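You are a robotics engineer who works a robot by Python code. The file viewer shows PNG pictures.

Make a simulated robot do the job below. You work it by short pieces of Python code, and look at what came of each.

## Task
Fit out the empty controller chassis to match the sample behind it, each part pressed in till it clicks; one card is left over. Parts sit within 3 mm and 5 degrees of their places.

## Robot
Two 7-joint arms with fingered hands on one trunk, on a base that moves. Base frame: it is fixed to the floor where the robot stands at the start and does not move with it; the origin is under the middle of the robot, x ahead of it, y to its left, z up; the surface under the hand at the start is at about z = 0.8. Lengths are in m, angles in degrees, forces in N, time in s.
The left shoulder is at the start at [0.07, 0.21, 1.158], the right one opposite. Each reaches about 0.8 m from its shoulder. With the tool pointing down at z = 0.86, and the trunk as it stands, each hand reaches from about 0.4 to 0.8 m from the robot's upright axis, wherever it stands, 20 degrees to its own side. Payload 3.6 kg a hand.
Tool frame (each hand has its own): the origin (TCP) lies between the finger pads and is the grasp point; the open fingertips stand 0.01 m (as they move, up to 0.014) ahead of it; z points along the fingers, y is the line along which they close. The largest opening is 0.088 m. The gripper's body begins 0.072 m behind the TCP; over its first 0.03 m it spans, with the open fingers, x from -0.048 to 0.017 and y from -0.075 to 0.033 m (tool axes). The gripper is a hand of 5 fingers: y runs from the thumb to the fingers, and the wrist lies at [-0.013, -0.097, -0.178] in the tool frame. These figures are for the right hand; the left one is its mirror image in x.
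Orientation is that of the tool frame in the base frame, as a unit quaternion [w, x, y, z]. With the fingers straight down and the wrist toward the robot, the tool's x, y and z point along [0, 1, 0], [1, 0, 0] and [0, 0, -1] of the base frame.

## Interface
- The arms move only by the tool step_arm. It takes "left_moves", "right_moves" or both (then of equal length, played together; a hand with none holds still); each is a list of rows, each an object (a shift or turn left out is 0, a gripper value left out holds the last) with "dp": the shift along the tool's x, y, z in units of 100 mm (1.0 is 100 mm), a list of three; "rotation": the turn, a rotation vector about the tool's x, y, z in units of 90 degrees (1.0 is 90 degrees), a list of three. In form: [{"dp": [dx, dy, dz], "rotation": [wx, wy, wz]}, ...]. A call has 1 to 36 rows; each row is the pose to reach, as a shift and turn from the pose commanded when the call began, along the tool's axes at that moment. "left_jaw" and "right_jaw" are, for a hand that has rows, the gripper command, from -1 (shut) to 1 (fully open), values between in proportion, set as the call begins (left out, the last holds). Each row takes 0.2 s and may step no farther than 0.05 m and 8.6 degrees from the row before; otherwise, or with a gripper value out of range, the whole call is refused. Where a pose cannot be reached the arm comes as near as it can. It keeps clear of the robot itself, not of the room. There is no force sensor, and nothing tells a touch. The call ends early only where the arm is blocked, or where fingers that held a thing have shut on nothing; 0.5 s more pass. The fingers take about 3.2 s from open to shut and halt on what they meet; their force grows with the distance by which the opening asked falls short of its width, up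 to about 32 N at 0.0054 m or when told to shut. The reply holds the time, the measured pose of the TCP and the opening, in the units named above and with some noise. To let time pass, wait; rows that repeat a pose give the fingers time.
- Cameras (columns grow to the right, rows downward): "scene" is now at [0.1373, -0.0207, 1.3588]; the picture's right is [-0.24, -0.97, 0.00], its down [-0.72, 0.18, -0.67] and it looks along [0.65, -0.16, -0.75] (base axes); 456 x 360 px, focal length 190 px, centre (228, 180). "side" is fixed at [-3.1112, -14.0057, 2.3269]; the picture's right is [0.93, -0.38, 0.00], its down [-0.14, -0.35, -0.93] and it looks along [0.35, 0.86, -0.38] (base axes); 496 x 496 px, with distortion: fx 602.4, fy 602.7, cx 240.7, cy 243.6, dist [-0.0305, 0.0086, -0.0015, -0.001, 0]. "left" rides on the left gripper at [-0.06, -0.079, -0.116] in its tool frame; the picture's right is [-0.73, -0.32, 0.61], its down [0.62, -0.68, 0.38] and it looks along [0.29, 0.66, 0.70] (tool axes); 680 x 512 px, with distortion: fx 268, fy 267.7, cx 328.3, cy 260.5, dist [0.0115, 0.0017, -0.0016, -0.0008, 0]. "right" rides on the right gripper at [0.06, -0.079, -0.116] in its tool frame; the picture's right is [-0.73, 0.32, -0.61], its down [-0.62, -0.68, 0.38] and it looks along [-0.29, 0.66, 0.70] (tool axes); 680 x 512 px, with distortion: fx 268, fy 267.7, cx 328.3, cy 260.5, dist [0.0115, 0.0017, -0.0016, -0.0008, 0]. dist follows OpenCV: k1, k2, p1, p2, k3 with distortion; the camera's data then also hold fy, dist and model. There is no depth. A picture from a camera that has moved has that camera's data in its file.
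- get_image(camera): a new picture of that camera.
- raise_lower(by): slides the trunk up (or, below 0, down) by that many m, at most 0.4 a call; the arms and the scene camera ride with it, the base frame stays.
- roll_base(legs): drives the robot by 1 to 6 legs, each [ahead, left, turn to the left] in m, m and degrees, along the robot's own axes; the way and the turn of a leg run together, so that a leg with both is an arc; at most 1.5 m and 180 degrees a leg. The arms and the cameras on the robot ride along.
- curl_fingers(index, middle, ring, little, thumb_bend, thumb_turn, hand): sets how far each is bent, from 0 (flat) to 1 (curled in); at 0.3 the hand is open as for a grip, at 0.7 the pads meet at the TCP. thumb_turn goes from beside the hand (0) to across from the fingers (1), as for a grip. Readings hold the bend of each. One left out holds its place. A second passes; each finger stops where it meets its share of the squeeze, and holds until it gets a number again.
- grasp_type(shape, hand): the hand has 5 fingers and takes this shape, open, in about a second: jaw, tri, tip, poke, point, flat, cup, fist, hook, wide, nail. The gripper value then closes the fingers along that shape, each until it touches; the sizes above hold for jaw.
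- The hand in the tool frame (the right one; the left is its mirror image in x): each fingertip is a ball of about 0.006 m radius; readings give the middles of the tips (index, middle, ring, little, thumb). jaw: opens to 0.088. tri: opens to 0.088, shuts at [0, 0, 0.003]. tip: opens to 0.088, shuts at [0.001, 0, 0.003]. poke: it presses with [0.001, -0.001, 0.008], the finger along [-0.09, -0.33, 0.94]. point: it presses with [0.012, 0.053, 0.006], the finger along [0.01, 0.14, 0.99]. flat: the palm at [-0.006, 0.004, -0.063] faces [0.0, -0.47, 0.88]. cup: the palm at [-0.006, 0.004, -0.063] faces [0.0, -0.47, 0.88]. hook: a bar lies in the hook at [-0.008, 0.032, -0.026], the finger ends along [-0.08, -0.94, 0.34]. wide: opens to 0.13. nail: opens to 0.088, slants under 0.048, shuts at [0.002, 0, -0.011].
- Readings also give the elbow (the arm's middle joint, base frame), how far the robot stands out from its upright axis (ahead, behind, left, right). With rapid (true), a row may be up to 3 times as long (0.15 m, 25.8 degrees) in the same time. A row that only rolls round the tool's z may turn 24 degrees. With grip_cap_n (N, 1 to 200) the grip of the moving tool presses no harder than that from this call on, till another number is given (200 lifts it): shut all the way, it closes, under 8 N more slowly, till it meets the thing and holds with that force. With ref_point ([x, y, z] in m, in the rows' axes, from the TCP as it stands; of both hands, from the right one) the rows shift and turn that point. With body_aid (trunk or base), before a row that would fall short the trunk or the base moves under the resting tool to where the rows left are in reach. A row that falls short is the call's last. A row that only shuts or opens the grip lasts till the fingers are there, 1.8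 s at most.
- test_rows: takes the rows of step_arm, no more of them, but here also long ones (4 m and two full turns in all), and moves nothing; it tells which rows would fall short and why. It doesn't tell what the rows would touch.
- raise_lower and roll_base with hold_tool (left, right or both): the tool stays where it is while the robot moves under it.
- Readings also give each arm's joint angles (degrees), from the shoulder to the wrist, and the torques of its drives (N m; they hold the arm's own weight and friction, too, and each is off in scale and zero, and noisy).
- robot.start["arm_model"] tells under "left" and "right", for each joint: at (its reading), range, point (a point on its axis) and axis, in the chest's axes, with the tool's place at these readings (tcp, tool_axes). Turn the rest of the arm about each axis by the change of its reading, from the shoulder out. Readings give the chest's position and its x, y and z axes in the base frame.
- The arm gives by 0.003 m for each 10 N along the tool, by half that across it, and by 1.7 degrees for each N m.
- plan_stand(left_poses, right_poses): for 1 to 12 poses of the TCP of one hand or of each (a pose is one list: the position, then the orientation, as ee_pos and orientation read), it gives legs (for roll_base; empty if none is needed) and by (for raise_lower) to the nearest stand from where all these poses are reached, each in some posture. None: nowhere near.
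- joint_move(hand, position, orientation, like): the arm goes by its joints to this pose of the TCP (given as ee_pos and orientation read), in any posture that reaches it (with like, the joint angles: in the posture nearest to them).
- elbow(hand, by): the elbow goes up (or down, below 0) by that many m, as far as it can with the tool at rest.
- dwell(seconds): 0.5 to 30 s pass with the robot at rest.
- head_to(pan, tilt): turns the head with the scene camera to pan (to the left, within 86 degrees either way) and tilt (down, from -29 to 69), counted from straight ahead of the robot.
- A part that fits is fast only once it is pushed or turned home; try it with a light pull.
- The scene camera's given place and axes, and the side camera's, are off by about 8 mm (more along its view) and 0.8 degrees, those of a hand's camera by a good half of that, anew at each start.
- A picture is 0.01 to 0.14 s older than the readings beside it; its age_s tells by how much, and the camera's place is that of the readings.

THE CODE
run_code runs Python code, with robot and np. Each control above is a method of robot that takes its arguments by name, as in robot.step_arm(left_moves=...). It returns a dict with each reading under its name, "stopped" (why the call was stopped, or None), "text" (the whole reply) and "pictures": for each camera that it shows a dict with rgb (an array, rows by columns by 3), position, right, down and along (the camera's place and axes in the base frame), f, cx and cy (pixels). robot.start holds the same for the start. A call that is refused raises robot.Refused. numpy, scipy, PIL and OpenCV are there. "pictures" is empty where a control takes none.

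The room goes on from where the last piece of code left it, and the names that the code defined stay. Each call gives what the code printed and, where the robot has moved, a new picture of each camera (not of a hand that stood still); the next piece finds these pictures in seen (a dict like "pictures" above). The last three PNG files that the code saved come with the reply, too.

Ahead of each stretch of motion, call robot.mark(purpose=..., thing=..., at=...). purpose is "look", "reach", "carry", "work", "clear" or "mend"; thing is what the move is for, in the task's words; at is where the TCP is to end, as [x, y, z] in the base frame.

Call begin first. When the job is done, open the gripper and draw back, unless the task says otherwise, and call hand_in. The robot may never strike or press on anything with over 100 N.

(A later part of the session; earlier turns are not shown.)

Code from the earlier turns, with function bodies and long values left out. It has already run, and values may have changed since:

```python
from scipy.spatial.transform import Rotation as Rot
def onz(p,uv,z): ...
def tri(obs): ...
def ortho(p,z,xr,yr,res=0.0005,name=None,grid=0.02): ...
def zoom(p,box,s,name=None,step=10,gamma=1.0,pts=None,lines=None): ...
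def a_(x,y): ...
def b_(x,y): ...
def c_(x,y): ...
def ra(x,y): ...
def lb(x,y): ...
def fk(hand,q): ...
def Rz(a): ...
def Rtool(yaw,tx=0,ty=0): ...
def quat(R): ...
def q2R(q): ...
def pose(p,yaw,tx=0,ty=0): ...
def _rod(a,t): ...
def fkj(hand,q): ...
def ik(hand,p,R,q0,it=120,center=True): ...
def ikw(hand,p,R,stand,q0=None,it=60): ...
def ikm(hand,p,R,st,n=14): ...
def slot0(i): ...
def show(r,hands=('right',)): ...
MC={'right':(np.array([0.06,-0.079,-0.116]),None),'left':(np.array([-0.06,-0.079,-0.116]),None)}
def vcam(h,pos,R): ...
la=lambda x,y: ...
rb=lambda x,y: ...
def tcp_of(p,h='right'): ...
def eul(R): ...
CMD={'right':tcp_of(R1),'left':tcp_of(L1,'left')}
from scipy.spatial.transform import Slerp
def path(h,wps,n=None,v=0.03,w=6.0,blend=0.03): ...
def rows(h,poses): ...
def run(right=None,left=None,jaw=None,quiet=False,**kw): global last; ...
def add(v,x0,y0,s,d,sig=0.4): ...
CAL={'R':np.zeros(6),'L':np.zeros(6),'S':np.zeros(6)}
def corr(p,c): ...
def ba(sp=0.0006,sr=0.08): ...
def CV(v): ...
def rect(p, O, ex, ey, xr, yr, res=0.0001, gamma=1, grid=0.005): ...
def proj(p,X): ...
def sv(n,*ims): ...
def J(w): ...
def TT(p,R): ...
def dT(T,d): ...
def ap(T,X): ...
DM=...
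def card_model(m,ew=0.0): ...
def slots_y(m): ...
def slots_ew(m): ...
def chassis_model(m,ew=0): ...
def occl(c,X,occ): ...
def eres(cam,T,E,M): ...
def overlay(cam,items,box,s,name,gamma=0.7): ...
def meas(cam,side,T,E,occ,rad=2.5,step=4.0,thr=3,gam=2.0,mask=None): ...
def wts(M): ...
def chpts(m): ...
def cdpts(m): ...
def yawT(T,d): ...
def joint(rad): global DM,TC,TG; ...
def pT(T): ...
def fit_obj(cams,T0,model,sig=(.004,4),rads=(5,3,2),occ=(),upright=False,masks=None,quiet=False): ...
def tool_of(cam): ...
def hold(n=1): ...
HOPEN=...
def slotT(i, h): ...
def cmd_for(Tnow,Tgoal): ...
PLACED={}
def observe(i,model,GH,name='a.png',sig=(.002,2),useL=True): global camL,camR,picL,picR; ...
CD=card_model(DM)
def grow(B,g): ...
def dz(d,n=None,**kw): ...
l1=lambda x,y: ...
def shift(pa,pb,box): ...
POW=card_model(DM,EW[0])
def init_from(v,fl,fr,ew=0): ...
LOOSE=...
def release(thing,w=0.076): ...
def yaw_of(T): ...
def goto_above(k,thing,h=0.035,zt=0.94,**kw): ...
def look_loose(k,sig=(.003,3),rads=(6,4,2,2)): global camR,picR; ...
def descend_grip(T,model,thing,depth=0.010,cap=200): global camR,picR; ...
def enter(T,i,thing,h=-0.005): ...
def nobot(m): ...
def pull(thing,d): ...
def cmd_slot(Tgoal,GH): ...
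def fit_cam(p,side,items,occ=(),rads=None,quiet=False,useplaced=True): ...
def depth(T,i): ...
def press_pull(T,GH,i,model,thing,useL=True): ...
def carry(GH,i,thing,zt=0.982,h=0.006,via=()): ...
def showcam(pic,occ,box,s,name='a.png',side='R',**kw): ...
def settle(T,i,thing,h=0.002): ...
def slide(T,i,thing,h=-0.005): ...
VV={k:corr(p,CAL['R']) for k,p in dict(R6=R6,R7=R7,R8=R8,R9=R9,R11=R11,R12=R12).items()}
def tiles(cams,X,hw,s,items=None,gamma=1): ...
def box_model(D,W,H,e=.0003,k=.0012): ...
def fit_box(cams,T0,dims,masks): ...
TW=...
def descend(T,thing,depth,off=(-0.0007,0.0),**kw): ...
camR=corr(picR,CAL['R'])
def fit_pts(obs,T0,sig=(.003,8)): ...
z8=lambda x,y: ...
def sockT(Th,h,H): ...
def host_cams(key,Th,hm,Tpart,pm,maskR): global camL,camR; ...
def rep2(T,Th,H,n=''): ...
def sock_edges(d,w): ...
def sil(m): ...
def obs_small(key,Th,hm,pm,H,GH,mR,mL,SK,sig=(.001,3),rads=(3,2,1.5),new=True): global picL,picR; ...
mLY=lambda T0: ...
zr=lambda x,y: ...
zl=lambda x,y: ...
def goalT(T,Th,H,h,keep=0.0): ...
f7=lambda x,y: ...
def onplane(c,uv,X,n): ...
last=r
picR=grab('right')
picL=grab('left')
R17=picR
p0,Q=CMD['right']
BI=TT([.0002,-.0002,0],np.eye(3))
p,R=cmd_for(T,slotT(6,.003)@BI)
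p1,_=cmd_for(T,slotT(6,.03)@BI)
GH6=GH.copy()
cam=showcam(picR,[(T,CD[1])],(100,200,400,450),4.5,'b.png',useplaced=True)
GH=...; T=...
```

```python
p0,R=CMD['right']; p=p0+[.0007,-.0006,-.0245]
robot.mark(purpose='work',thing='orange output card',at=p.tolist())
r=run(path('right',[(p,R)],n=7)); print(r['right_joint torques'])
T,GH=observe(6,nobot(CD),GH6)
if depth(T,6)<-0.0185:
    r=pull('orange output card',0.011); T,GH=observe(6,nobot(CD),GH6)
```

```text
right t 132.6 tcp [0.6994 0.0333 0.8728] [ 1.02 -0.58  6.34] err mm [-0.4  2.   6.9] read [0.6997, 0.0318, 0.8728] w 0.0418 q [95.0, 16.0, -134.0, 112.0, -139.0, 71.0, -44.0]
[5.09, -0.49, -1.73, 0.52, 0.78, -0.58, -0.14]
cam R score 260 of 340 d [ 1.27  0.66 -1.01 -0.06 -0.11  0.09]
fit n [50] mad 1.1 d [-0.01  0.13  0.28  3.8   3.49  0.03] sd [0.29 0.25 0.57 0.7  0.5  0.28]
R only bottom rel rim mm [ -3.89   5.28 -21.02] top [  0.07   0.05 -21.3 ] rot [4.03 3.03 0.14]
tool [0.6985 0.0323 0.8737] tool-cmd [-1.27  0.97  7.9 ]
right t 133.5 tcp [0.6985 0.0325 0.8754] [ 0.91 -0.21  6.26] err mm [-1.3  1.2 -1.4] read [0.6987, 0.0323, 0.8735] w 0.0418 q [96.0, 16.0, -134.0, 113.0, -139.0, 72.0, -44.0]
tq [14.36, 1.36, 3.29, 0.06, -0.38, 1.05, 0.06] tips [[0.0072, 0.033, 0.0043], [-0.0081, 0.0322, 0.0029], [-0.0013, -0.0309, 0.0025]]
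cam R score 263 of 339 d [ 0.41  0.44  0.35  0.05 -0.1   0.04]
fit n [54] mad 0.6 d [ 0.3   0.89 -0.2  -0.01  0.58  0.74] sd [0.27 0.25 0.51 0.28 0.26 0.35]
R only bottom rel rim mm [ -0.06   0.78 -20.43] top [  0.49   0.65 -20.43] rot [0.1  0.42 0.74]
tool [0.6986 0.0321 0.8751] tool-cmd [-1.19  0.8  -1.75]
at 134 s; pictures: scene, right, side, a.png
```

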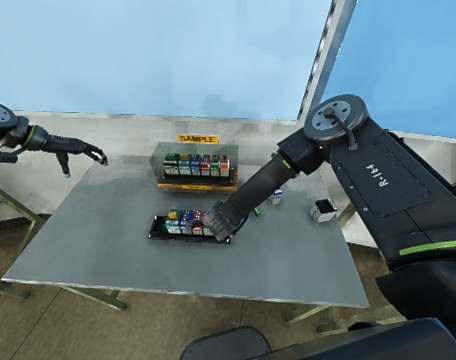

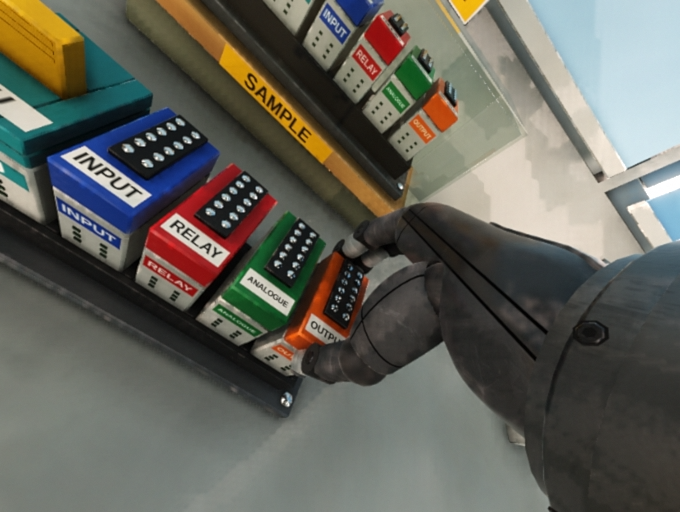

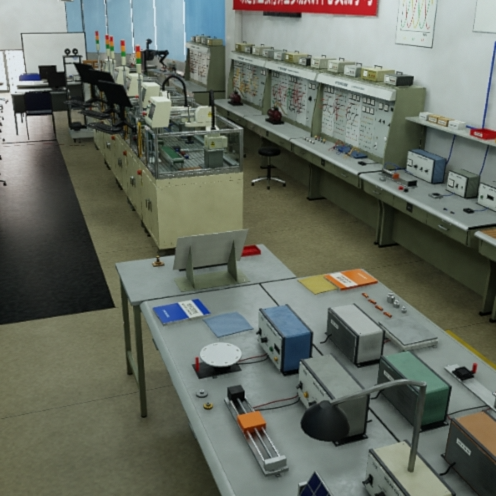

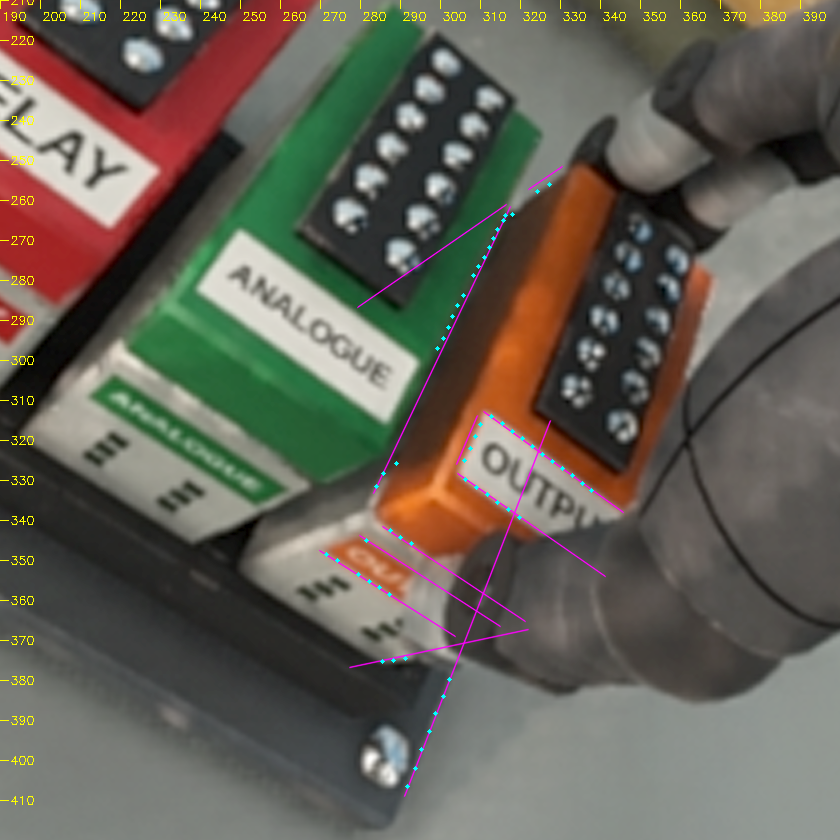

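```python
PLACED['orange']=(slotT(6,-.0203)@TT([.0003,0,0],np.eye(3)),nobot(CD))
TW2,Ms=fit_obj([(corr(R17,CAL['R']),'R'),(VV['R8'],'R'),(VV['R7'],'R')],TW,POW,(.003,3),rads=(4,3,2),upright=True,masks=[HOPEN]*3); print(pT(TW2)); LOOSE['power']=(TW2,POW,[])
p0,Q=CMD['right']; p=TW2[:3,3]+[0,0,.035]; R=Rtool(yaw_of(TW2))
pw=path('right',[([p0[0],p0[1],.93],Q),([p[0],p[1],.93],R),(p,R)],v=0.03,w=6,blend=0.02); print(len(pw))
print(robot.test_rows(right_moves=rows('right',pw+[(p-[0,0,.046],R)]))['text'])
stB=(0.2521,-0.0915,23.2,1.239); q=last['right_joint angles']
for pp,RR in pw[::3]+pw[-1:]:
    q,e,mg,P=ikw('right',pp,RR,stB,q0=q,it=30); print(q.round(),round(mg),(Rz(23.2)@P[3]+[.252,-.09,1.239]).round(2))
```

```text
fit n [115, 52, 41] mad 0.51 d [ 0.39  0.76  0.41  0.   -0.    0.86] sd [0.07 0.06 0.11 0.01 0.01 0.17]
(array([ 0.8298, -0.3298,  0.8744]), array([  0.  ,   0.  , 111.44]))
23
right hand would fall short: row 13, 14, 15, 16, 17, 18, 19, 20, 21, 22, 23, 24 (row 13: joint 3, 7 at its end (1 is at the shoulder); short by 0.008 m and 2.0 degrees; another posture of the arm reaches the last pose; with body_aid the robot looks for a place from which the rows are in reach)
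right fingertips at the last pose, as now bent (base frame): [[0.811, -0.3, 0.858], [0.825, -0.295, 0.859], [0.851, -0.325, 0.917], [0.86, -0.322, 0.921], [0.842, -0.357, 0.859]]
[  99.   15. -134.  115. -136.   71.  -44.] 10 [ 0.7  -0.19  1.27]
[ 105.   22. -134.  121. -136.   69.  -51.] 12 [ 0.7  -0.23  1.3 ]
[ 101.   44. -131.  127. -149.   59.  -76.] 15 [ 0.69 -0.34  1.27]
[  99.   64. -128.  125. -143.   39. -115.] 19 [ 0.64 -0.44  1.25]
[ 117.   71. -147.  116.  -96.   20. -172.] 0 [ 0.61 -0.47  1.27]
[  12.   61.  -11.   98.  -90.   72. -172.] 0 [ 0.56 -0.48  1.09]
[  33.   53.  -16.   60.  -79.   81. -172.] 0 [ 0.61 -0.43  1.1 ]
[  50.   48.  -17.   19.  -70.   81. -171.] 0 [ 0.67 -0.37  1.15]
[  47.   50.  -21.   20.  -60.   79. -170.] 2 [ 0.66 -0.38  1.14]
at 134 s; pictures: scene, side
```

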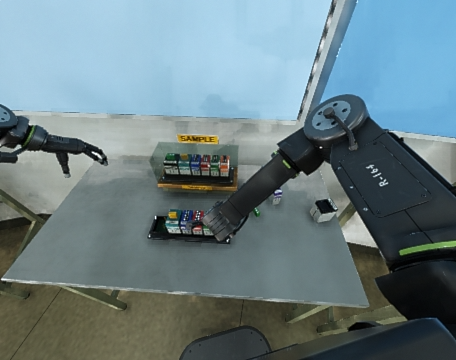

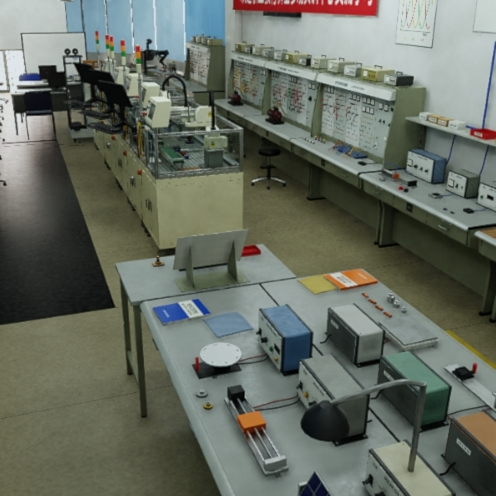

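```python
def fkw(q,st=None):
    x,y,h,z=st or stB; Rb=Rz(h); c=np.array([x,y,z])+Rb@[0.005,0.001,0]; p,R,_,P=fkj('right',q); return c+Rb@p,Rb@R,c+P@Rb.T
pe=TW2[:3,3]+[0,0,.06]; Re=Rtool(111.4)
qa=ikw('right',[.72,-.2,.97],Rtool(6),stB,q0=last['right_joint angles'])[0]
qb1=ikw('right',pe,Re,stB,q0=[86,69,-115,75,-44,68,66])[0]; qb2=ikw('right',pe,Re,stB,q0=[86,69,-115,75,136,-68,-114])[0]
print(qa.round(),qb1.round(),qb2.round())
for qb in (qb1,qb2):
    for t in np.linspace(0,1,9):
        p,R,P=fkw(qa+(qb-qa)*t); print('  ',p.round(2),'z',R[:,2].round(2),'cam',(p+R@MC['right'][0]).round(2))
    print('back'); q=qb
    for t in np.linspace(0,1,25):
        q,e,mg,P=ikw('right',pe+(np.array([.675,.236,.995])-pe)*t,Rtool(111.4-105*t),stB,q0=q,it=20)
        if round(t*24)%2==0: print('    ',q.round(),round(mg),round(e*1000))
```

```text
[  97.   81. -121.  143. -148.   73.  -87.] [  91.   74. -116.   72.  -42.   72.   73.] [  88.   74. -113.   72.  137.  -73. -106.]
   [ 0.72 -0.2   0.97] z [ 0. -0. -1.] cam [ 0.64 -0.15  1.09]
   [ 0.74 -0.22  0.94] z [-0.14  0.19 -0.97] cam [ 0.7  -0.16  1.08]
   [ 0.75 -0.24  0.93] z [-0.12  0.38 -0.92] cam [ 0.77 -0.19  1.07]
   [ 0.77 -0.26  0.91] z [ 0.03  0.49 -0.87] cam [ 0.82 -0.25  1.06]
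   [ 0.78 -0.28  0.91] z [ 0.21  0.46 -0.86] cam [ 0.85 -0.31  1.04]
   [ 0.8 -0.3  0.9] z [ 0.34  0.33 -0.88] cam [ 0.85 -0.37  1.03]
   [ 0.81 -0.32  0.91] z [ 0.34  0.14 -0.93] cam [ 0.83 -0.41  1.03]
   [ 0.82 -0.33  0.92] z [ 0.21  0.01 -0.98] cam [ 0.81 -0.43  1.03]
   [ 0.83 -0.33  0.93] z [ 0.  0. -1.] cam [ 0.8  -0.43  1.05]
back
     [  91.   74. -116.   72.  -42.   72.   73.] 9 0
     [  92.   77. -116.   85.  -46.   61.   89.] 20 0
     [  93.   77. -115.   95.  -53.   50.  107.] 31 0
     [  94.   76. -116.  105.  -65.   41.  129.] 31 0
     [  96.   72. -118.  112.  -83.   34.  159.] 13 0
     [  18.   41.  -14.  117. -123.   81.  168.] 0 0
     [  19.   28.  -16.  121. -139.   81.  172.] 0 47
     [  18.    8.  -14.  123. -162.   81.  172.] 0 100
     [  17.   -5.  -18.  123. -164.   81.  172.] 0 137
     [  14.  -16.  -22.  124. -164.   81.  172.] 0 204
     [  10.  -23.  -28.  124. -164.   81.  172.] 0 258
     [   7.  -23.  -34.  120. -164.   81.  172.] 0 284
     [   5.  -23.  -37.  115. -164.   81.  172.] 0 317
   [ 0.72 -0.2   0.97] z [ 0. -0. -1.] cam [ 0.64 -0.15  1.09]
   [ 0.66 -0.16  0.95] z [-0.49  0.32 -0.81] cam [ 0.66 -0.14  1.1 ]
   [ 0.67 -0.1   0.99] z [-0.55  0.75 -0.37] cam [ 0.72 -0.15  1.12]
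   [ 0.77 -0.08  1.04] z [-0.13  0.99  0.06] cam [ 0.81 -0.2   1.13]
   [ 0.9  -0.13  1.06] z [0.52 0.82 0.23] cam [ 0.87 -0.28  1.11]
   [ 0.98 -0.25  1.02] z [0.95 0.32 0.05] cam [ 0.89 -0.36  1.08]
   [ 0.97 -0.35  0.95] z [ 0.9  -0.19 -0.38] cam [ 0.86 -0.42  1.04]
   [ 0.89 -0.37  0.91] z [ 0.48 -0.32 -0.82] cam [ 0.83 -0.43  1.03]
   [ 0.83 -0.33  0.93] z [ 0.  0. -1.] cam [ 0.8  -0.43  1.05]
back
     [  88.   74. -113.   72.  137.  -73. -106.] 8 0
     [  89.   77. -112.   85.  133.  -62.  -90.] 19 0
     [  90.   78. -112.   96.  126.  -51.  -72.] 30 0
     [  91.   76. -112.  105.  114.  -41.  -50.] 35 0
     [  93.   73. -114.  112.   96.  -35.  -21.] 32 0
     [  93.   67. -113.  117.   73.  -35.   13.] 27 0
     [  90.   59. -109.  120.   56.  -42.   41.] 24 0
     [  87.   49. -105.  121.   47.  -53.   60.] 23 0
     [  87.   38. -104.  118.   44.  -64.   75.] 17 0
     [  90.   26. -106.  112.   46.  -71.   89.] 10 0
     [  97.   12. -112.  104.   53.  -72.  102.] 9 0
     [ 103.   -2. -117.   92.   64.  -72.  111.] 9 0
     [ 104.  -15. -120.   77.   76.  -73.  114.] 8 0
at 134 s; pictures: none, as the robot has not moved
```

```python
def sweep(qa,qb,load=False):
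    for t in np.linspace(0,1,11):
        p,R,P=fkw(qa+(qb-qa)*t); pts=np.array([[x,y,z] for x in(-.026,.026) for y in((-.03,.03) if load else (-.055,.055)) for z in((.066,) if load else(.01,))])@R.T+p
        print('  ',p.round(3),'low',pts[:,2].min().round(3),'xmax',pts[:,0].max().round(3),'cam',(p+R@MC['right'][0]).round(2),'tilt',np.degrees(np.arccos(-R[2,2]*.99999)).round())
pe=TW2[:3,3]+[0,0,.075]
qa=ikw('right',[.70,.0,.98],Rtool(6),stB,q0=last['right_joint angles'])[0]; qb=ikw('right',pe,Re,stB,q0=qb1)[0]; print(qa.round(),qb.round()); sweep(qa,qb)
qc=ikw('right',[.675,.236,1.0],Rtool(6.5),stB,q0=last['right_joint angles'])[0]; print(qc.round()); sweep(qb,qc,True)
qd=ikw('right',[.70,-.05,1.0],Rtool(6.5),stB,q0=last['right_joint angles'])[0]; print(qd.round()); sweep(qb,qd,True)
```

```text
[ 116.   20. -135.  127. -125.   69.  -47.] [  95.   75. -119.   73.  -42.   73.   75.]
code78:5: RuntimeWarning: invalid value encountered in arccos
  print('  ',p.round(3),'low',pts[:,2].min().round(3),'xmax',pts[:,0].max().round(3),'cam',(p+R@MC['right'][0]).round(2),'tilt',np.degrees(np.arccos(-R[2,2]*.99999)).round())
   [0.7  0.   0.98] low 0.97 xmax 0.757 cam [0.62 0.05 1.1 ] tilt nan
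   [ 0.729 -0.014  0.977] low 0.958 xmax 0.789 cam [0.68 0.05 1.11] tilt 10.0
   [ 0.757 -0.034  0.973] low 0.945 xmax 0.814 cam [0.74 0.02 1.11] tilt 18.0
   [ 0.782 -0.061  0.968] low 0.934 xmax 0.828 cam [ 0.8  -0.02  1.11] tilt 25.0
   [ 0.804 -0.093  0.962] low 0.924 xmax 0.834 cam [ 0.85 -0.08  1.11] tilt 29.0
   [ 0.82  -0.13   0.955] low 0.918 xmax 0.87 cam [ 0.87 -0.15  1.1 ] tilt 30.0
   [ 0.83  -0.17   0.949] low 0.913 xmax 0.889 cam [ 0.88 -0.22  1.08] tilt 28.0
   [ 0.835 -0.21   0.944] low 0.911 xmax 0.892 cam [ 0.87 -0.28  1.07] tilt 24.0
   [ 0.835 -0.251  0.942] low 0.914 xmax 0.896 cam [ 0.85 -0.34  1.06] tilt 17.0
   [ 0.833 -0.29   0.943] low 0.924 xmax 0.891 cam [ 0.83 -0.39  1.06] tilt 9.0
   [ 0.83  -0.33   0.949] low 0.939 xmax 0.874 cam [ 0.8  -0.43  1.07] tilt nan
[ 106.  -15. -121.   77. -102.   71.  -66.]
   [ 0.83  -0.33   0.949] low 0.883 xmax 0.865 cam [ 0.8  -0.43  1.07] tilt nan
   [ 0.855 -0.277  0.95 ] low 0.877 xmax 0.906 cam [ 0.85 -0.38  1.07] tilt 11.0
   [ 0.874 -0.219  0.954] low 0.878 xmax 0.931 cam [ 0.89 -0.31  1.07] tilt 20.0
   [ 0.884 -0.156  0.961] low 0.885 xmax 0.941 cam [ 0.92 -0.24  1.09] tilt 27.0
   [ 0.885 -0.089  0.97 ] low 0.895 xmax 0.946 cam [ 0.93 -0.15  1.1 ] tilt 32.0
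   [ 0.873 -0.022  0.979] low 0.907 xmax 0.927 cam [ 0.93 -0.05  1.12] tilt 34.0
   [0.85  0.042 0.988] low 0.914 xmax 0.886 cam [0.9  0.04 1.13] tilt 33.0
   [0.816 0.102 0.994] low 0.918 xmax 0.852 cam [0.84 0.13 1.14] tilt 28.0
   [0.775 0.154 0.999] low 0.923 xmax 0.808 cam [0.77 0.2  1.14] tilt 21.0
   [0.727 0.199 1.   ] low 0.928 xmax 0.757 cam [0.68 0.26 1.13] tilt 12.0
   [0.675 0.236 1.   ] low 0.934 xmax 0.708 cam [0.59 0.29 1.12] tilt nan
[ 120.   32. -136.  135. -128.   71.  -52.]
   [ 0.83  -0.33   0.949] low 0.883 xmax 0.865 cam [ 0.8  -0.43  1.07] tilt nan
   [ 0.829 -0.295  0.944] low 0.872 xmax 0.879 cam [ 0.82 -0.39  1.06] tilt 9.0
   [ 0.828 -0.261  0.943] low 0.869 xmax 0.883 cam [ 0.85 -0.35  1.07] tilt 18.0
   [ 0.826 -0.226  0.947] low 0.871 xmax 0.881 cam [ 0.86 -0.3   1.07] tilt 24.0
   [ 0.821 -0.191  0.953] low 0.879 xmax 0.881 cam [ 0.87 -0.24  1.09] tilt 28.0
   [ 0.81  -0.157  0.96 ] low 0.888 xmax 0.864 cam [ 0.86 -0.18  1.1 ] tilt 30.0
   [ 0.795 -0.126  0.969] low 0.894 xmax 0.832 cam [ 0.84 -0.12  1.11] tilt 29.0
   [ 0.775 -0.099  0.977] low 0.901 xmax 0.813 cam [ 0.8  -0.06  1.12] tilt 25.0
   [ 0.752 -0.077  0.985] low 0.91 xmax 0.788 cam [ 0.74 -0.02  1.13] tilt 18.0
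   [ 0.726 -0.061  0.993] low 0.921 xmax 0.758 cam [ 0.68 -0.    1.12] tilt 10.0
   [ 0.7  -0.05  1.  ] low 0.934 xmax 0.733 cam [0.61 0.   1.12] tilt nan
at 134 s; pictures: none, as the robot has not moved
```

```python
def ortho_R(M):
    U,_,Vt=np.linalg.svd(M); return U@Vt
def spin(pa,Ra,qa,pb,Rb_,qb,n,lift=0.0):
    ts=np.linspace(0,1,400); Rs=[ortho_R(fkw(qa+(qb-qa)*t)[1]) for t in ts]
    e0=Rot.from_matrix(Rs[0].T@Ra).as_rotvec(); e1=Rot.from_matrix(Rs[-1].T@Rb_).as_rotvec()
    Rs=[R@Rot.from_rotvec(e0*(1-t)+e1*t).as_matrix() for R,t in zip(Rs,ts)]
    s=np.r_[0,np.cumsum([Rot.from_matrix(a.T@b).magnitude() for a,b in zip(Rs,Rs[1:])])]; sl=Slerp(s,Rot.from_matrix(Rs)); print('turn',np.degrees(s[-1]).round(),'per row',(np.degrees(s[-1])/n).round(1))
    return [(np.array(pa)+(np.array(pb)-pa)*u+[0,0,lift*np.sin(np.pi*u)],sl(min(u*s[-1],s[-1])).as_matrix()) for u in np.arange(1,n+1)/n]
p0,Q=CMD['right']; pa=np.array([p0[0],p0[1],.94]); pe=TW2[:3,3]+[0,0,.04]
qa=ikw('right',pa,Q,stB,q0=last['right_joint angles'])[0]; qb=ikw('right',pe,Re,stB,q0=qb1)[0]
pw=[(p0+(pa-p0)*u,Q) for u in (.28,.64,1)]+spin(pa,Q,qa,pe,Re,qb,33,.025)
print(robot.test_rows(right_moves=rows('right',pw))['text'])
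q=qa
for i,(pp,RR) in enumerate(pw):
    q,e,mg,P=ikw('right',pp,RR,stB,q0=q,it=20)
    pts=np.array([[x,y,.01] for x in(-.026,.026) for y in(-.055,.055)])@RR.T+pp
    if i%3==2: print(pp.round(3),q.round(),round(mg),round(e*1000),pts[:,2].min().round(3),pts[:,0].max().round(3))
```

```text
turn 258.0 per row 7.8
right hand would fall short: row 27, 28, 29, 30, 31, 32, 33, 34, 35, 36 (row 27: joint 3, 7 at its end (1 is at the shoulder); short by 0.005 m and 122.0 degrees; another posture of the arm reaches the last pose; with body_aid the robot looks for a place from which the rows are in reach)
right fingertips at the last pose, as now bent (base frame): [[0.811, -0.301, 0.909], [0.825, -0.295, 0.91], [0.851, -0.325, 0.968], [0.86, -0.322, 0.972], [0.842, -0.357, 0.91]]
[0.7   0.031 0.94 ] [ 108.   15. -133.  119. -129.   70.  -45.] 11 0 0.929 0.757
[ 0.712 -0.002  0.945] [ 108.   22. -133.  120. -121.   70.  -31.] 11 0 0.926 0.771
[ 0.723 -0.034  0.949] [ 110.   28. -133.  120. -113.   70.  -18.] 11 0 0.923 0.782
[ 0.735 -0.067  0.952] [ 111.   35. -133.  120. -105.   70.   -7.] 11 0 0.92 0.784
[ 0.747 -0.1    0.953] [ 111.   42. -133.  118.  -97.   70.    4.] 11 0 0.918 0.78
[ 0.759 -0.133  0.953] [ 110.   48. -132.  114.  -89.   71.   14.] 10 0 0.918 0.801
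[ 0.771 -0.166  0.951] [ 109.   54. -131.  110.  -81.   71.   24.] 10 0 0.916 0.827
[ 0.783 -0.198  0.946] [ 107.   60. -130.  104.  -74.   71.   34.] 10 0 0.913 0.843
[ 0.794 -0.231  0.94 ] [ 105.   64. -128.   97.  -66.   71.   44.] 10 0 0.91 0.85
[ 0.806 -0.264  0.933] [ 101.   68. -126.   89.  -58.   71.   53.] 10 0 0.908 0.868
[ 0.818 -0.297  0.924] [  96.   70. -123.   80.  -49.   70.   62.] 11 0 0.906 0.876
[ 0.83  -0.33   0.914] [  90.   72. -120.   70.  -39.   70.   70.] 11 0 0.904 0.874
at 134 s; pictures: scene, side
```

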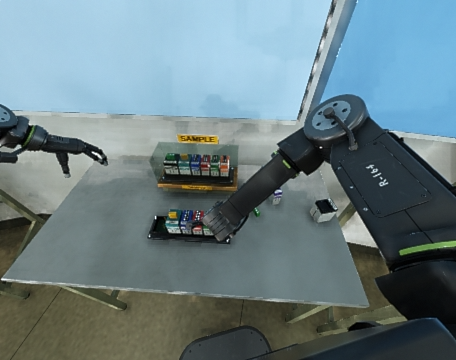

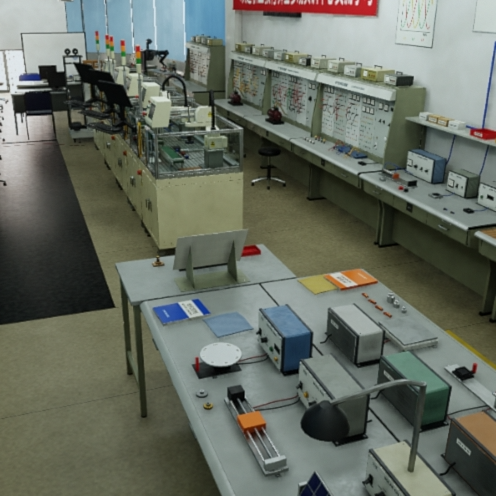

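```python
def rows(h,poses):
    p0,Q=CMD[h]; out=[]; prev=np.zeros(3)
    for p,R in poses:
        v=Rot.from_matrix(Q.T@R).as_rotvec(); a=np.linalg.norm(v)
        if a>1e-6:
            v2=v*(a-2*np.pi)/a
            if np.linalg.norm(v2-prev)<np.linalg.norm(v-prev): v=v2
        prev=v; out.append(dict(dp=(Q.T@(p-p0)*10).tolist(),rotation=(v/(np.pi/2)).tolist()))
    return out
print(robot.test_rows(right_moves=rows('right',pw))['text'])
```

```text
every row is in reach
right fingertips at the last pose, as now bent (base frame): [[0.811, -0.301, 0.909], [0.825, -0.295, 0.91], [0.851, -0.325, 0.968], [0.86, -0.322, 0.972], [0.842, -0.357, 0.91]]
at 134 s; pictures: scene, side
```

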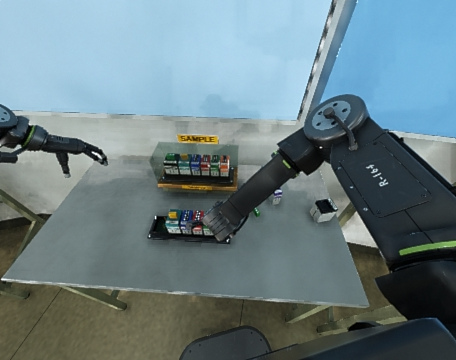

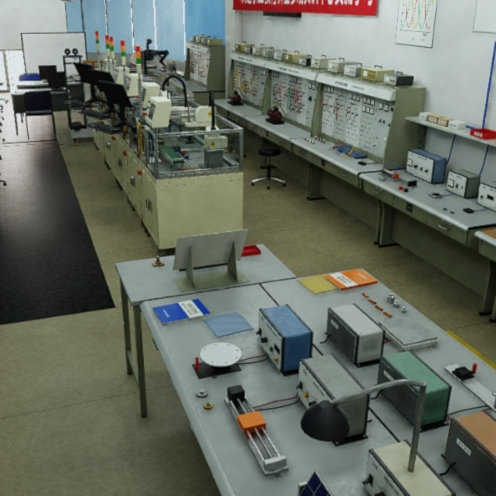

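```python
r=release('orange output card')
robot.mark(purpose='reach',thing='power module',at=pe.tolist())
r=run(pw)
T=look_loose('power'); R18=picR
sv('b.png',rect(camR,T[:3,3],-T[:3,1],T[:3,0],(-.035,.035),(-.04,.04),gamma=.5),rect(corr(R17,CAL['R']),T[:3,3],-T[:3,1],T[:3,0],(-.035,.035),(-.04,.04),gamma=.5))
```

```text
right t 135.2 tcp [0.6991 0.0315 0.8774] [ 0.96 -0.32  6.29] err mm [-0.7  0.2  0.5] read [0.6997, 0.0322, 0.8748] w 0.0799 q [96.0, 16.0, -134.0, 113.0, -139.0, 72.0, -44.0]
right t 143.9 tcp [ 0.8291 -0.3283  0.9137] [ -0.01  -0.3  111.41] err mm [-0.7  1.5 -0.6] read [0.8293, -0.3294, 0.9118] w 0.0799 q [90.0, 71.0, -121.0, 68.0, -37.0, 70.0, 69.0]
fit n [182] mad 0.35 d [ 0.48 -2.72 -0.9   0.   -0.   -0.07] sd [0.1  0.08 0.28 0.01 0.01 0.12]
power (array([ 0.8322, -0.3284,  0.8735]), array([  0.  ,  -0.  , 111.36]))
at 144 s; pictures: scene, right, side, a.png, b.png
```

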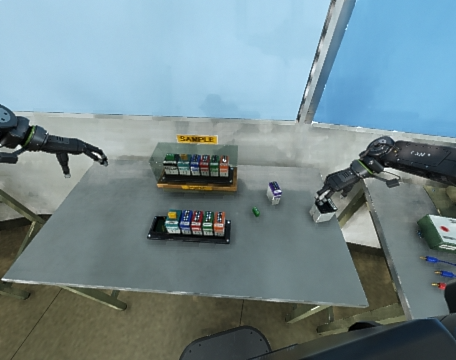

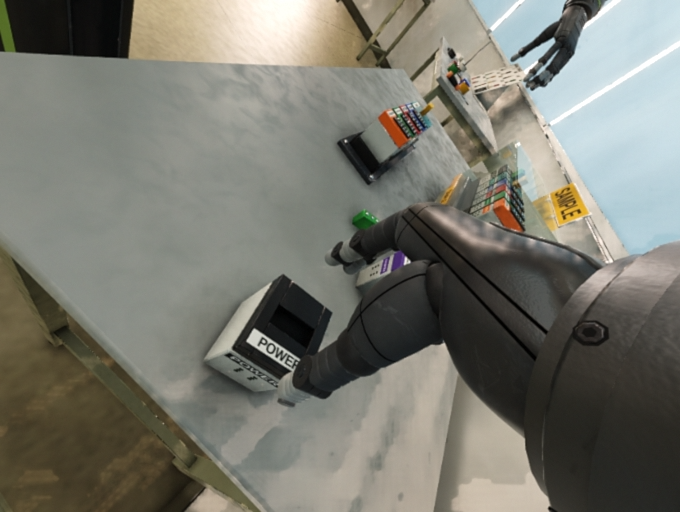

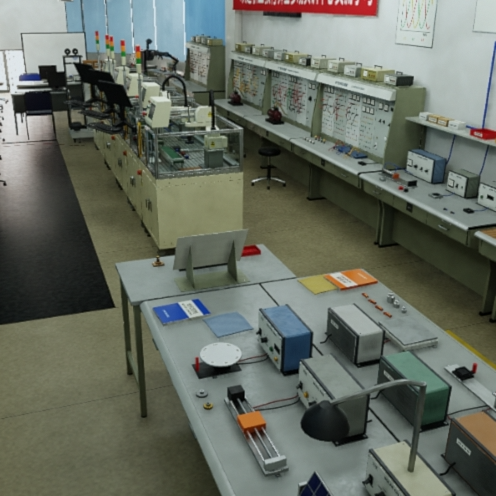

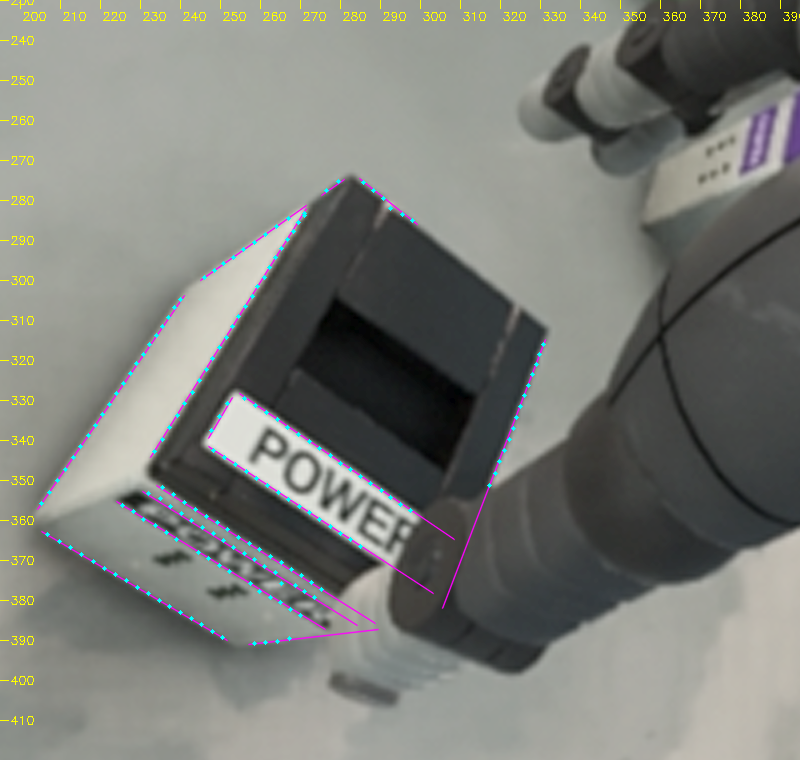

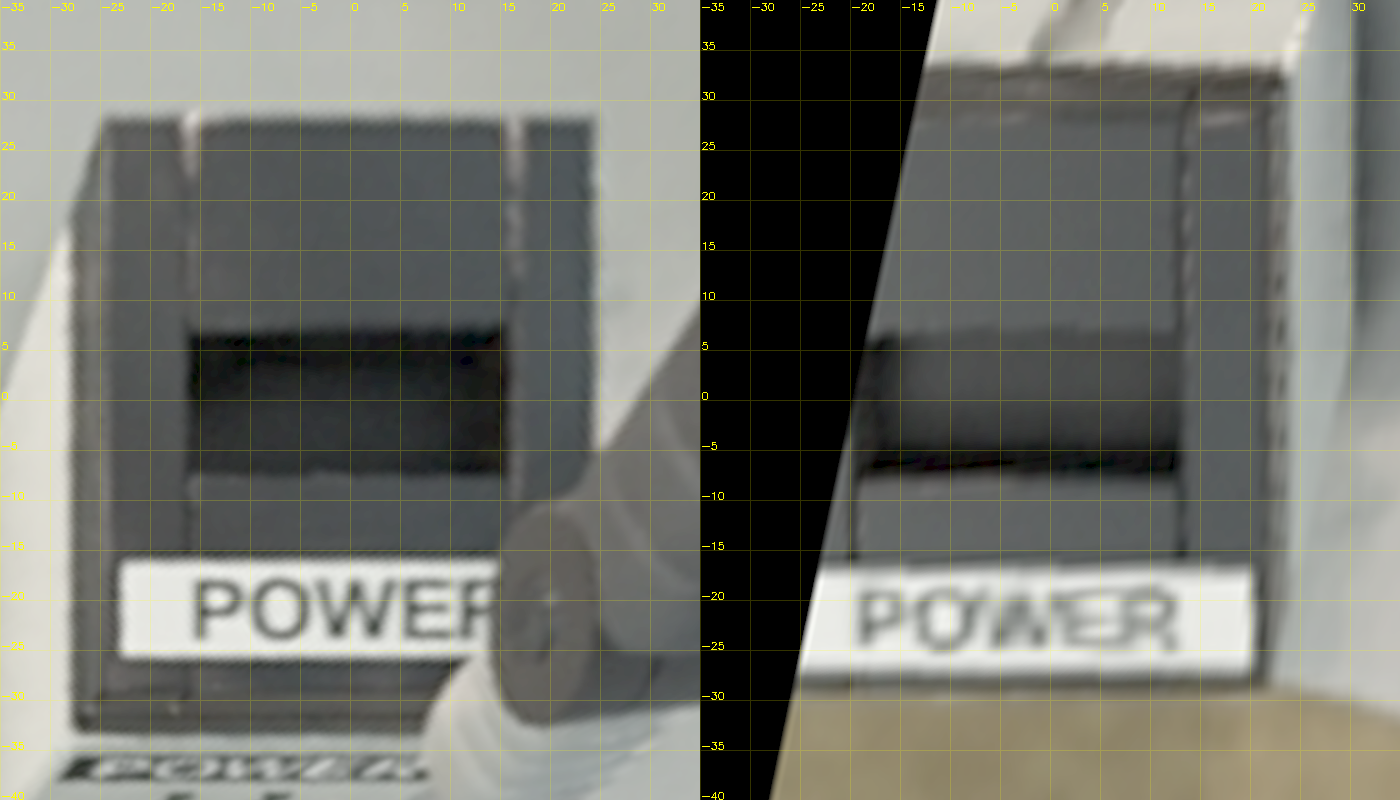

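```python
print(last['right_fingertips'])
T,GH=descend_grip(T,POW,'power module')
```

```text
[[0.0073, 0.0411, 0.0047], [-0.0072, 0.0442, 0.0041], [-0.0211, -0.0064, -0.0476], [-0.0309, -0.0073, -0.0521], [-0.0003, -0.0448, 0.0025]]
right t 145.5 tcp [ 0.8312 -0.3289  0.8635] [  0.07  -0.29 111.44] err mm [-1.5  2.1 -0.6] read [0.8336, -0.3308, 0.8639] w 0.0799 q [82.0, 65.0, -123.0, 60.0, -30.0, 67.0, 60.0]
right t 147.6 tcp [ 0.8326 -0.3281  0.8641] [  0.08  -0.21 111.4 ] err mm [-0.1  2.9  0. ] read [0.8341, -0.3303, 0.8634] w 0.0477 q [82.0, 65.0, -123.0, 60.0, -30.0, 67.0, 60.0]
[[0.0071, 0.0337, 0.0054], [-0.0067, 0.0323, 0.0029], [0.001, -0.0315, 0.0036]]
fit n [167] mad 0.16 d [ 0.85  0.05  0.61  0.2  -0.45 -2.39] sd [0.15 0.1  0.28 0.07 0.08 0.1 ]
(array([ 0.8318, -0.3276,  0.8741]), array([  0.21,  -0.45, 108.97])) (array([ 0.0006,  0.0008, -0.01  ]), array([-179.88,    0.25,   92.43]))
at 148 s; pictures: scene, right, side, b.png
```

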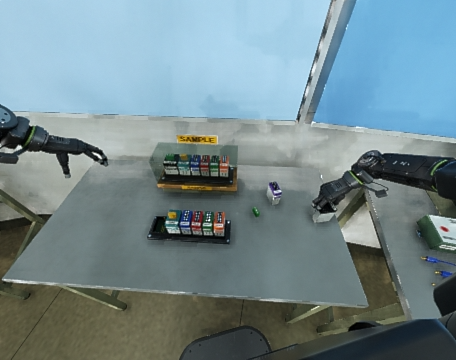

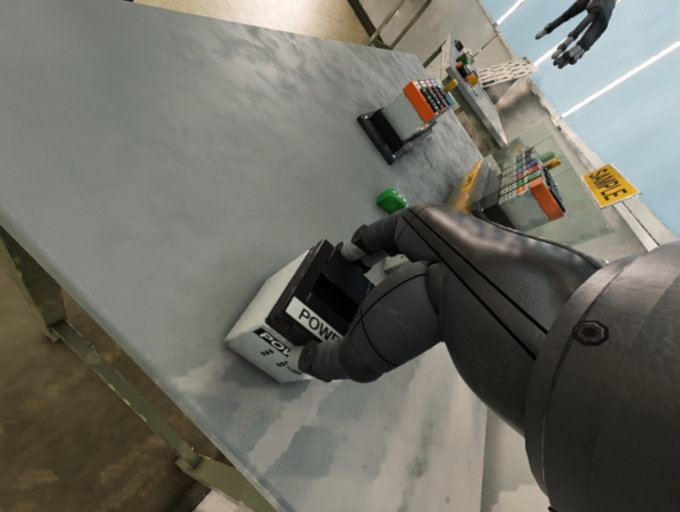

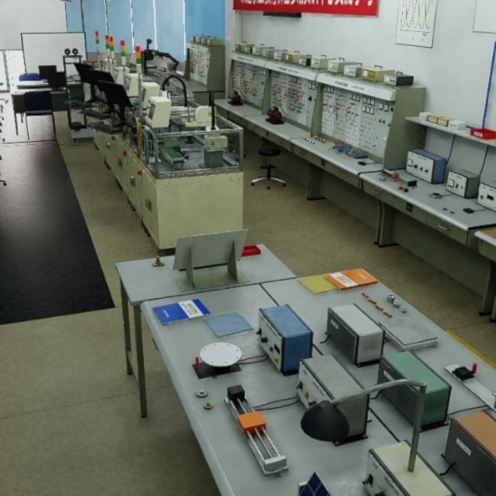

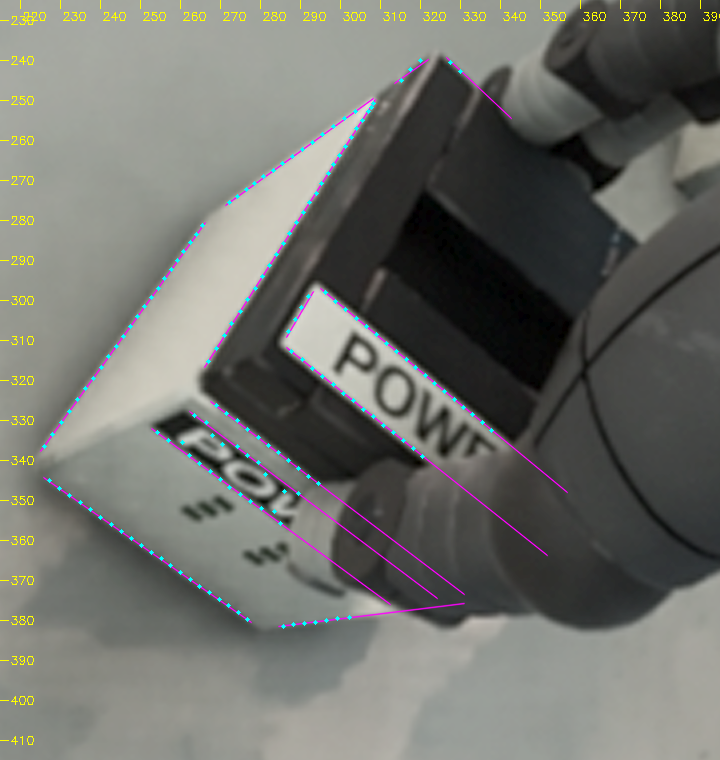

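```python
LOOSE.pop('power',None); OFFC=np.array([-0.0008,0.001,0.0005])
ps1,Rs1=cmd_slot(slotT(1,.006),GH)
p0,Q=CMD['right']; pa=np.array([p0[0],p0[1],.92]); pb=np.array([ps1[0],ps1[1]+.002,.995])
qa=ikw('right',pa,Q,stB,q0=last['right_joint angles'])[0]; qb=ikw('right',pb,Rs1,stB,q0=qc)[0]
pw=[(p0+(pa-p0)*u,Q) for u in (.22,.6,1)]+spin(pa,Q,qa,pb,Rs1,qb,33,.035)
print(robot.test_rows(right_moves=rows('right',pw))['text'])
BX={'purple':([.845,-.18,.79],[.925,-.11,.878]),'cover':([.83,-.005,.79],[.99,.34,.98]),'cards':([.645,.01,.79],[.735,.21,.89]),'yellow':([.67,.17,.79],[.69,.2,.908]),'plug':([.78,-.105,.79],[.815,-.07,.828])}
q=qa; mn={k:9 for k in BX}; mm=99
g=np.array([[x,y,z] for x in np.linspace(-.026,.026,5) for y in np.linspace(-.045,.05,5) for z in np.linspace(-.1,.066,8)])
for pp,RR in pw:
    q,e,mg,P=ikw('right',pp,RR,stB,q0=q,it=20); mm=min(mm,mg); pts=g@RR.T+pp
    for k,(lo,hi) in BX.items(): mn[k]=min(mn[k],np.linalg.norm(np.maximum(np.maximum(lo-pts,pts-hi),0),axis=1).min())
print(mm,{k:round(float(v),3) for k,v in mn.items()})
```

```text
turn 263.0 per row 8.0
every row is in reach
right fingertips at the last pose, as now bent (base frame): [[0.707, 0.25, 0.989], [0.708, 0.236, 0.991], [0.672, 0.216, 1.045], [0.672, 0.207, 1.05], [0.644, 0.234, 0.992]]
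7.100110797504945 {'purple': 0.027, 'cover': 0.013, 'cards': 0.025, 'yellow': 0.021, 'plug': 0.072}
at 148 s; pictures: scene, side
```

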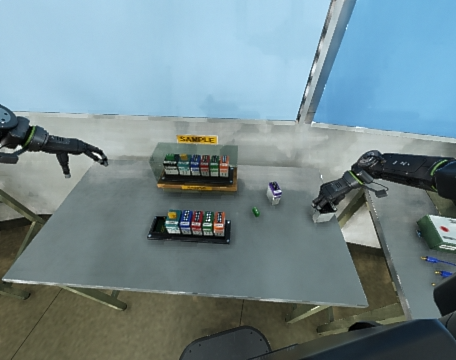

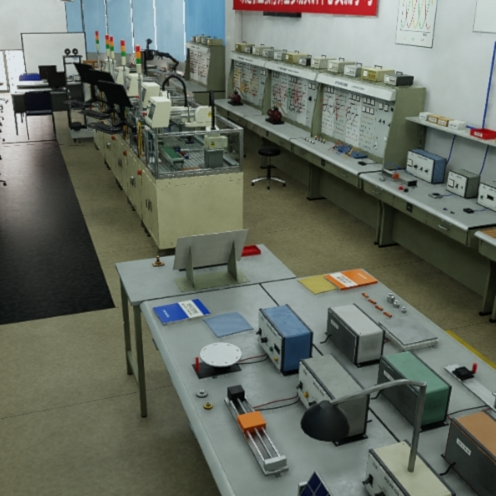

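```python
pw=pw[:3]+[(pp+np.array([-.02,0,.005])*np.sin(np.pi*(i+1)/33),RR) for i,(pp,RR) in enumerate(pw[3:])]
t=robot.test_rows(right_moves=rows('right',pw))['text']; print(t[:200])
if t.startswith('every row'):
    robot.mark(purpose='carry',thing='power module',at=pb.tolist())
    r=run(pw); print(r['right_fingertips'])
    T,GH=observe(1,POW,GH,sig=(.003,3),useL=True); print(pT(GH))
    zoom(picL,(380,20,600,260),4,'b.png',gamma=.7)
```

```text
every row is in reach
right fingertips at the last pose, as now bent (base frame): [[0.707, 0.25, 0.989], [0.708, 0.236, 0.991], [0.672, 0.216, 1.045], [0.672, 0.207, 1.05], [0.644, 0.234, 0.992]]
right t 156.3 tcp [0.6741 0.2381 0.9946] [0.05 0.31 8.99] err mm [-1.7  1.2 -0.4] read [0.6751, 0.2379, 0.9938] w 0.0468 q [98.0, -10.0, -112.0, 78.0, -114.0, 78.0, -70.0]
[[0.0063, 0.0355, 0.0046], [-0.0102, 0.033, 0.003], [-0.0213, -0.0028, -0.0551], [-0.0315, -0.0041, -0.0593], [0.0017, -0.0297, 0.003]]
cam R score 166 of 209 d [-0.4  -0.37  0.46  0.01  0.02  0.03]
fit n [168] mad 0.17 d [ 0.14 -0.42 -0.15  0.63  0.02 -1.93] sd [0.2  0.11 0.37 0.07 0.1  0.1 ]
R only bottom rel rim mm [-0.15  3.31 99.37] top [-0.08  2.26 99.36] rot [ 0.8   0.08 -1.85]
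tool [0.6745 0.2385 0.9942] tool-cmd [-1.33  1.67 -0.77]
cam L score 51 of 83 d [ 0.01 -0.01  0.38 -0.01 -0.03 -0.01]
fit n [166, 115] mad 0.4 d [ 0.44 -0.16 -0.73 -0.01  0.19  0.07] sd [0.11 0.08 0.19 0.07 0.07 0.1 ]
R+L    bottom rel rim mm [ 0.04  3.15 98.64] top [ 0.35  2.11 98.63] rot [ 0.8   0.26 -1.78]
(array([-0.    ,  0.0014, -0.0091]), array([-179.24,    0.02,   94.28]))
at 156 s; pictures: scene, right, side, a.png, b.png
```

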